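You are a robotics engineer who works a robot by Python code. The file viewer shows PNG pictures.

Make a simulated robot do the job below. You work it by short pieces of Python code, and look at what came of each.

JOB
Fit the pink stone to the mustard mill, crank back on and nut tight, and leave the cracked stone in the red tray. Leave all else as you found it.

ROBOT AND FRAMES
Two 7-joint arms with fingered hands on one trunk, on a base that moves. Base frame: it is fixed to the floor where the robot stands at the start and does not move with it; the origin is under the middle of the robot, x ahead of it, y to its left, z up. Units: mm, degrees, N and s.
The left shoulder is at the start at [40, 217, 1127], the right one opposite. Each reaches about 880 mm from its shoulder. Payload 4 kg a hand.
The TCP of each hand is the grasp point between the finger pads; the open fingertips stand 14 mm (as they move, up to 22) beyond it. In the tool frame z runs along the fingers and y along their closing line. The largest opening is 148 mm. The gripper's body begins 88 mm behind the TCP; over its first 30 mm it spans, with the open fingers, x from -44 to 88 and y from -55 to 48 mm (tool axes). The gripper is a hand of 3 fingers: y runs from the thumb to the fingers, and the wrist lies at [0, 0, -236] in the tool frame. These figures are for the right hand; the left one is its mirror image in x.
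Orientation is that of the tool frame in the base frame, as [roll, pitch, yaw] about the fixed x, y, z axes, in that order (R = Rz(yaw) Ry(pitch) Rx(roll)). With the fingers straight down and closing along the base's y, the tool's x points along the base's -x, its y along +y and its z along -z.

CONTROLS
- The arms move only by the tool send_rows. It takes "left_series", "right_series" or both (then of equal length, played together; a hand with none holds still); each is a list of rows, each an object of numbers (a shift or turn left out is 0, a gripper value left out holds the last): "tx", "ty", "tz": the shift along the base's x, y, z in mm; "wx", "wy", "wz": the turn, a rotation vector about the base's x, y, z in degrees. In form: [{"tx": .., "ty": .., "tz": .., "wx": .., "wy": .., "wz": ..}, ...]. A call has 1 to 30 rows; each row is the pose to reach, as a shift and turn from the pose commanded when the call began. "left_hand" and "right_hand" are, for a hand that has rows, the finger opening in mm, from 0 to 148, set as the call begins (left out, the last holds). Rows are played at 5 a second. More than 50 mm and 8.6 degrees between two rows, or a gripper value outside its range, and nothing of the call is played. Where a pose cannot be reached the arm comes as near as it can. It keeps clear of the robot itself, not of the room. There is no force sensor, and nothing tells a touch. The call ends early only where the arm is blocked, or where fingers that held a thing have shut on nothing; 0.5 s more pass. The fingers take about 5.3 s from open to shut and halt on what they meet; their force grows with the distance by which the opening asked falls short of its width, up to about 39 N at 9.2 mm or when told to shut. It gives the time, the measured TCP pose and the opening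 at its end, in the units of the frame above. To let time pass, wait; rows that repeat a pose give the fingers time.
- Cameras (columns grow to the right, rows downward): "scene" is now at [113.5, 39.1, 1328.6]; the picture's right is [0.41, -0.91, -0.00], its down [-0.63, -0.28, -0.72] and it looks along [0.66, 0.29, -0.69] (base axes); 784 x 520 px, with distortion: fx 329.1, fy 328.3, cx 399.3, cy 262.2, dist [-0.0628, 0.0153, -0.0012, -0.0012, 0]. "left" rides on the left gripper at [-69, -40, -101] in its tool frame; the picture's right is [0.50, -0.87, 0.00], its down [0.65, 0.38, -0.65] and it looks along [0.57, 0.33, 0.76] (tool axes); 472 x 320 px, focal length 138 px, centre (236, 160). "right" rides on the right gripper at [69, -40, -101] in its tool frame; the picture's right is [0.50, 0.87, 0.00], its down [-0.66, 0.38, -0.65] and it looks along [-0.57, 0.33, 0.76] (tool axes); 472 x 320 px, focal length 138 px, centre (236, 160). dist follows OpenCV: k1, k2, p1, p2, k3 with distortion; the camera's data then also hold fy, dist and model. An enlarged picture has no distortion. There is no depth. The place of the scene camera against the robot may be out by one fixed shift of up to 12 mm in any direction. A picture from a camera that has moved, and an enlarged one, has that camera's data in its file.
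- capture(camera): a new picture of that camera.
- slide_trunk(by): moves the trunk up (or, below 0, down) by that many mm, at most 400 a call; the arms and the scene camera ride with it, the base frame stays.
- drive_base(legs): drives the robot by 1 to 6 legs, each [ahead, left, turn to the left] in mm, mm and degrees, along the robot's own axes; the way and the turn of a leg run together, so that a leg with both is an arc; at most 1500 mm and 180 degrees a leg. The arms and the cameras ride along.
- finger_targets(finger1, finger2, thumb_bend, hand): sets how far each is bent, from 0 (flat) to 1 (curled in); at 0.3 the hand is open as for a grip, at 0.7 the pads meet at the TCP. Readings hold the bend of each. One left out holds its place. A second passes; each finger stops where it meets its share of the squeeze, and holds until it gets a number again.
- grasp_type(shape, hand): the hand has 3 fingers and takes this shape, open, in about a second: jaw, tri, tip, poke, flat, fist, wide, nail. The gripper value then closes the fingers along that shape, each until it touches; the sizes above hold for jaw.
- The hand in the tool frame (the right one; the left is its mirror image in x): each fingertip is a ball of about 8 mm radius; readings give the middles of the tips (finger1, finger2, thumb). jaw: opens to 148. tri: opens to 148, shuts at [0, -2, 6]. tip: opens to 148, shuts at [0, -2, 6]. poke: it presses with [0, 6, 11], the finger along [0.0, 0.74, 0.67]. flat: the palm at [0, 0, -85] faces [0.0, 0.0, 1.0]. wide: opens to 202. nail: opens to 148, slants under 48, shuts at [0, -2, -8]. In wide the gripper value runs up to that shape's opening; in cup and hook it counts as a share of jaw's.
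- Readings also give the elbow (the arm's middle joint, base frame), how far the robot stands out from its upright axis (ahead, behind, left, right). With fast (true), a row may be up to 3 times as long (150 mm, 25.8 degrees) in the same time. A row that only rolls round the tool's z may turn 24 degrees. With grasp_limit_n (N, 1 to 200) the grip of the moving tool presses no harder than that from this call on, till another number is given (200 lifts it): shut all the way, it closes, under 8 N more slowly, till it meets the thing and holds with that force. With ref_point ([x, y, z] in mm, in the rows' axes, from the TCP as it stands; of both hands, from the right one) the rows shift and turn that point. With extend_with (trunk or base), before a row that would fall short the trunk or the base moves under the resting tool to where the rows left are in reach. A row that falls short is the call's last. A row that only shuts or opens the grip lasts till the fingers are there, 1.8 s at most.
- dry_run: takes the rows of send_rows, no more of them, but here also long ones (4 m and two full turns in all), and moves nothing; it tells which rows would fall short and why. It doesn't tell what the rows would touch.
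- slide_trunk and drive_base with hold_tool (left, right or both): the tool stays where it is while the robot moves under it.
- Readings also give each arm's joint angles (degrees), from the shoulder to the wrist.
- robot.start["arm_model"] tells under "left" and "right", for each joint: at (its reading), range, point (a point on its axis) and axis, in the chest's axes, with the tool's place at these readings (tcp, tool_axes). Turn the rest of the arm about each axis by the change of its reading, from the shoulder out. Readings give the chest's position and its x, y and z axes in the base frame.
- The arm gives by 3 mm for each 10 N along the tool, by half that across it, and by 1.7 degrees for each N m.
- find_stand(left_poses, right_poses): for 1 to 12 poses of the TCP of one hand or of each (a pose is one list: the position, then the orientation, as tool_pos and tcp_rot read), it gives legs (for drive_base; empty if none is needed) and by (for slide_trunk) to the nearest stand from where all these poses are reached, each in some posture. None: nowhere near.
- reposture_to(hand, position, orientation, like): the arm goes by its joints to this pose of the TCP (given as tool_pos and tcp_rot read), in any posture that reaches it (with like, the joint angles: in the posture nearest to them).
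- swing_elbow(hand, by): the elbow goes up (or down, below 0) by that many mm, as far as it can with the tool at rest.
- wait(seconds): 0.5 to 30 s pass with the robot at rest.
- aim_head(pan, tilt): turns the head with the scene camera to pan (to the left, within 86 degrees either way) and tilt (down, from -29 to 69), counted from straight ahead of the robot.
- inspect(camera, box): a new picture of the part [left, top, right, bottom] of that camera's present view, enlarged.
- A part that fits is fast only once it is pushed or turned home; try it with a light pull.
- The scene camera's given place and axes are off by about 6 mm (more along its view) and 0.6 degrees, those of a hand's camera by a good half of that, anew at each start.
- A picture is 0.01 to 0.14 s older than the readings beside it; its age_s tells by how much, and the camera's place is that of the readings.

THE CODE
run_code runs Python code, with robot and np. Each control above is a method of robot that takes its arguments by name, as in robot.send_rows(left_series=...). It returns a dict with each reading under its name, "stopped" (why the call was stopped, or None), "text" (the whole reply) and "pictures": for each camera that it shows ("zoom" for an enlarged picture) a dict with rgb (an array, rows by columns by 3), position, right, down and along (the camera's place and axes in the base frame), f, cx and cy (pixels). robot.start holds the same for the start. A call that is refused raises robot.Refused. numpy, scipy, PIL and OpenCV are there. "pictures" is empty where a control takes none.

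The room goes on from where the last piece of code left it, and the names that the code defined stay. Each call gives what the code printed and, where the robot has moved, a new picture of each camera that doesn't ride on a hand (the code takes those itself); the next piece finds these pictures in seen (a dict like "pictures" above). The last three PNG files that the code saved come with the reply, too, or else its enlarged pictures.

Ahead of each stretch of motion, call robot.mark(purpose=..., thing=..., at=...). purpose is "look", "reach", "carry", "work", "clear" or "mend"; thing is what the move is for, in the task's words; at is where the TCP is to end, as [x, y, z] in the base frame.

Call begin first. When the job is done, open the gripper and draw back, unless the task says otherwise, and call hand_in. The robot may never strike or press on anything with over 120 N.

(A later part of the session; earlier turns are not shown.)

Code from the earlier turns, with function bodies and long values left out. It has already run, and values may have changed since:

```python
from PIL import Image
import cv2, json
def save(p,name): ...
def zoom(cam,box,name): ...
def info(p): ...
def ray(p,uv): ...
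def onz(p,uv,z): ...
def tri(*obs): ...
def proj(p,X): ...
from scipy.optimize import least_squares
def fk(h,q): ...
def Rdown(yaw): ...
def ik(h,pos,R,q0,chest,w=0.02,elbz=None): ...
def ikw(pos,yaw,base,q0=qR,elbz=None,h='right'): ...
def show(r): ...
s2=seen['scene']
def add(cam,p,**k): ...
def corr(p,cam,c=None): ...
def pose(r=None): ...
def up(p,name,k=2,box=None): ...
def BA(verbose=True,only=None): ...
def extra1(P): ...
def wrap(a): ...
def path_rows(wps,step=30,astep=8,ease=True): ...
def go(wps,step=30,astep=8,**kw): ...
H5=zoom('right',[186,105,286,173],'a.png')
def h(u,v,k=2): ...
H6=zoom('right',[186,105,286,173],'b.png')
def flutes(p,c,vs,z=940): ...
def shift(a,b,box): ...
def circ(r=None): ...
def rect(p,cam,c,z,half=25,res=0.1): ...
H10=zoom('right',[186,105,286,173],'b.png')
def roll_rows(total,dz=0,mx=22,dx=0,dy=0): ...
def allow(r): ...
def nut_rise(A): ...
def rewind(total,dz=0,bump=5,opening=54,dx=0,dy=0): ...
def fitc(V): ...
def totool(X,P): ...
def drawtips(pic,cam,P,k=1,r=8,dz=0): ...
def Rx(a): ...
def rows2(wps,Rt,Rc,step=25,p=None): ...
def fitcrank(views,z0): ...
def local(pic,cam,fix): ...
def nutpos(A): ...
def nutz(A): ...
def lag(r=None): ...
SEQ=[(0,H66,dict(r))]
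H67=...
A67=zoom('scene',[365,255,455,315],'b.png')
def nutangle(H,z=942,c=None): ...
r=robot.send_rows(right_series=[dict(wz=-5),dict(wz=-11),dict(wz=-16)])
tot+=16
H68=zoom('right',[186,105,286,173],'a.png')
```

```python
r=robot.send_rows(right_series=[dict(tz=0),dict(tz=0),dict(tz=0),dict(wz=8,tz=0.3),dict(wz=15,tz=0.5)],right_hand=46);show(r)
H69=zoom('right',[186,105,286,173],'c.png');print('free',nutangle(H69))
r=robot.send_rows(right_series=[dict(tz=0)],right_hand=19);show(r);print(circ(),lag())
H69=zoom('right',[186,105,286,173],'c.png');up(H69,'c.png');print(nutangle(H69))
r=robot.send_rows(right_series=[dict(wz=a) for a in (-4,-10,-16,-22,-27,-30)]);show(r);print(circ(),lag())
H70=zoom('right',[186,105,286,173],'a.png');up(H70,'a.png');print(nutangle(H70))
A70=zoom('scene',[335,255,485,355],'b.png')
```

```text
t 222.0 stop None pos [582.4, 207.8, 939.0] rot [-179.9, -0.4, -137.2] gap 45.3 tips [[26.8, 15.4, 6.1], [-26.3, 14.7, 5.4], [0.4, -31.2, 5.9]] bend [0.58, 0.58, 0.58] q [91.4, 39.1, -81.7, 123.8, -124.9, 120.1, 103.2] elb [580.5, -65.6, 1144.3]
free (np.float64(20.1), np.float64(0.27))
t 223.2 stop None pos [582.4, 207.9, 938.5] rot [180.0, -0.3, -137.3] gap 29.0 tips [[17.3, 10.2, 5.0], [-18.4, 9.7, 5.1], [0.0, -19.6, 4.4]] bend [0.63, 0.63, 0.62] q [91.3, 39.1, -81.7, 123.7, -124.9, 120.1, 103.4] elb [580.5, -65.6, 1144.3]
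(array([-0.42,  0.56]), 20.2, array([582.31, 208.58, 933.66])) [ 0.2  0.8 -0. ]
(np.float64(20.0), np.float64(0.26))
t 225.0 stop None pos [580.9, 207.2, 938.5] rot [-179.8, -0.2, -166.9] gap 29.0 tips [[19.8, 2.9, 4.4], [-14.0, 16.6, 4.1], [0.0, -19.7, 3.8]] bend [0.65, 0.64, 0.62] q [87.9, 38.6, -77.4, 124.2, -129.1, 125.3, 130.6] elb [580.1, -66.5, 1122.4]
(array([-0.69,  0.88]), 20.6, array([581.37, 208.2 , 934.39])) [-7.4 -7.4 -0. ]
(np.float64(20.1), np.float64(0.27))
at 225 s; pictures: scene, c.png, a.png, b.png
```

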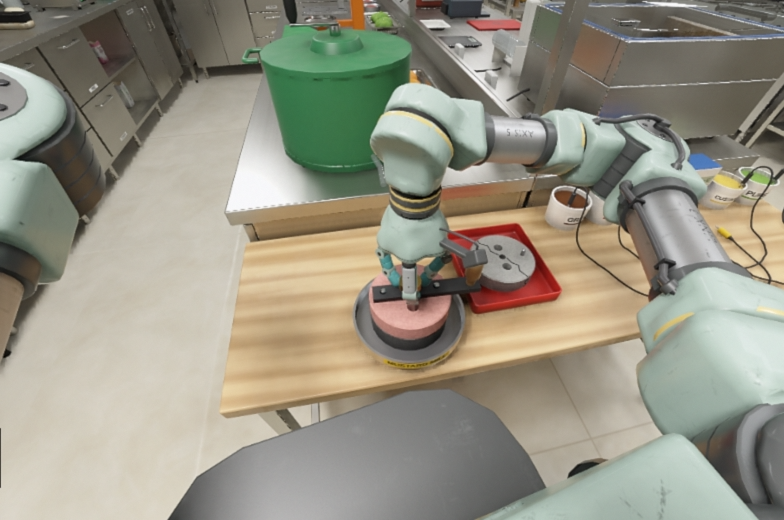

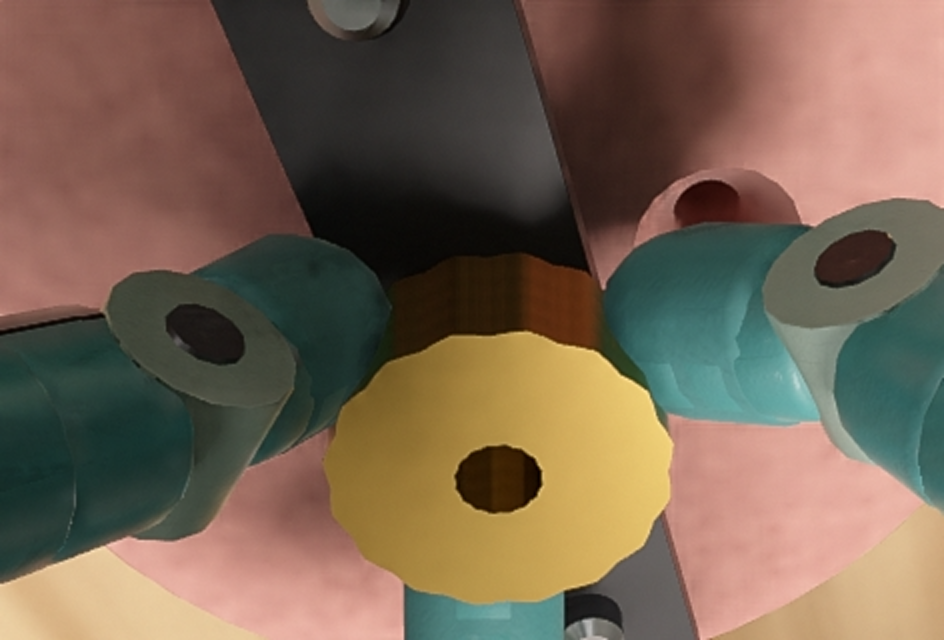

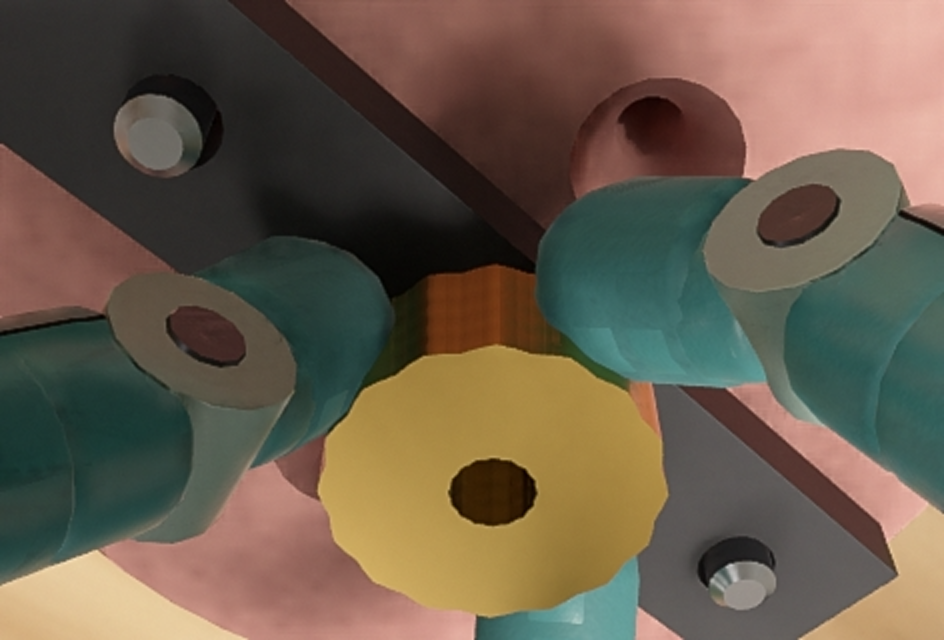

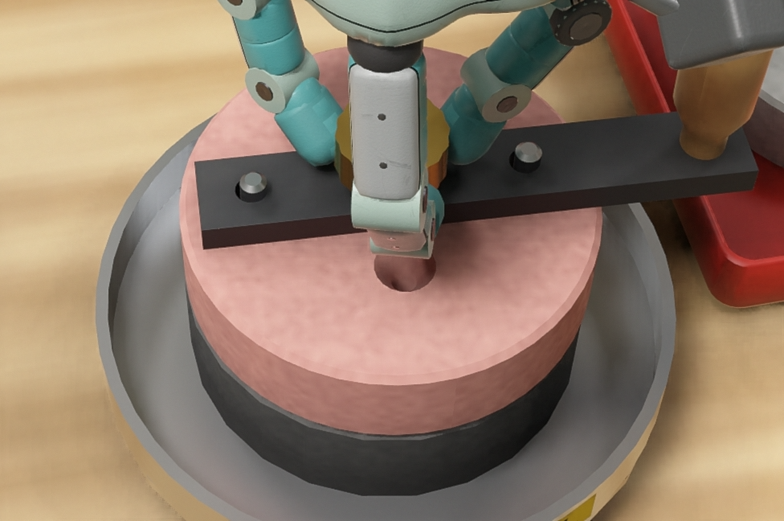

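```python
robot.mark(purpose='clear',thing='nut',at=[555,150,1085])
p,_=pose()
rows=[dict(tz=0)]*4+path_rows([[0,0,110,0],[555-p[0],150-p[1],1085-p[2],0]],step=28)
r=robot.send_rows(right_series=rows,right_hand=64);show(r)
A71=zoom('scene',[335,240,505,375],'a.png')
A72=zoom('scene',[425,205,595,318],'b.png')
A73=zoom('scene',[365,255,455,315],'d.png');print(nutz(A73))
sE=robot.capture(camera='scene')['pictures']['scene']
for n,b in (('label',[380,352,455,372]),('tray',[470,297,560,316]),('pot',[280,100,400,180])): print(n,shift(s2,sE,b))
Image.fromarray(np.vstack([np.array(s2['rgb'])[130:400,200:],np.array(sE['rgb'])[130:400,200:]]).astype(np.uint8)).resize((1168,1080)).save('c.png')
```

```text
t 229.1 stop None pos [558.6, 151.3, 1085.4] rot [-179.8, -0.2, -167.1] gap 64.3 tips [[35.2, 20.2, 6.8], [-35.3, 20.2, 5.8], [0.0, -41.1, 6.2]] bend [0.53, 0.53, 0.52] q [108.0, 45.4, -72.3, 121.6, -115.2, 138.9, 118.6] elb [546.5, -107.4, 1223.6]
(np.float64(941.45), array([0.1, 0.1]), 1293.0, 0.995)
label (array([-0.29,  0.61]), 0.981)
tray (array([-0.35,  0.45]), 0.98)
pot (array([0.  , 0.75]), 0.998)
at 229 s; pictures: scene, b.png, d.png, c.png
```

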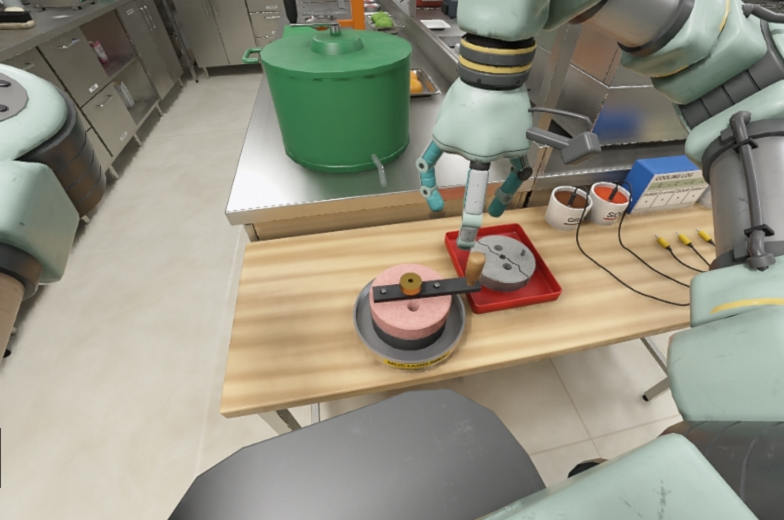

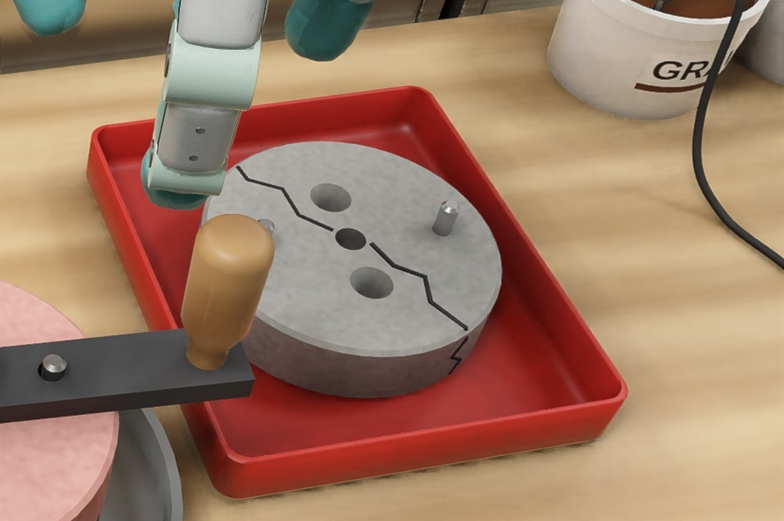

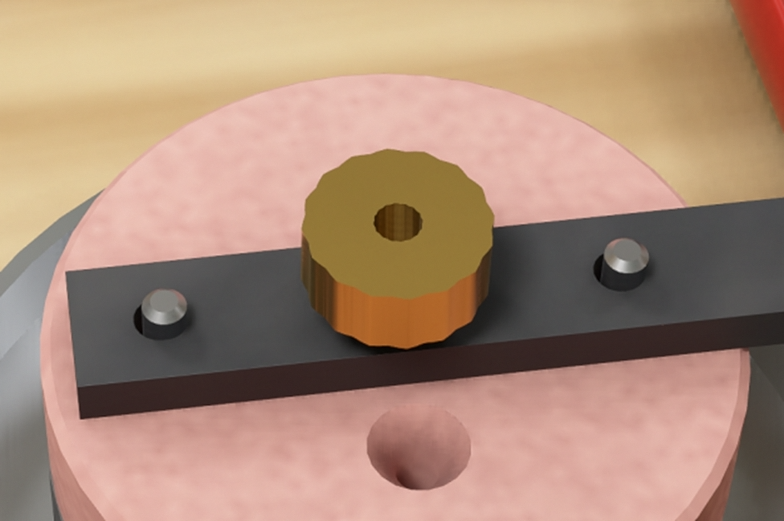

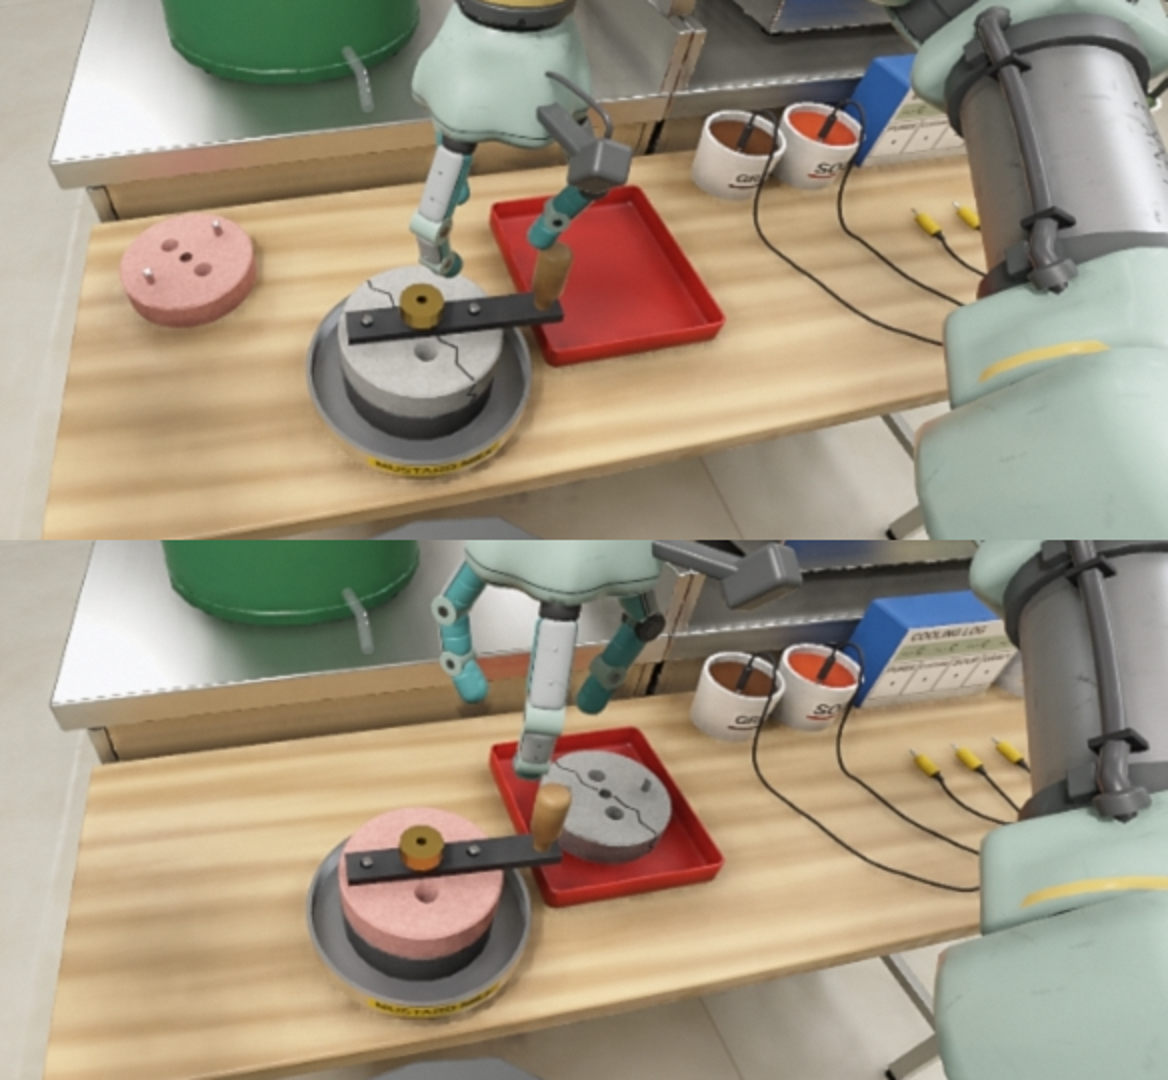

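Request:
hand_in()

```text
Handed in.
```

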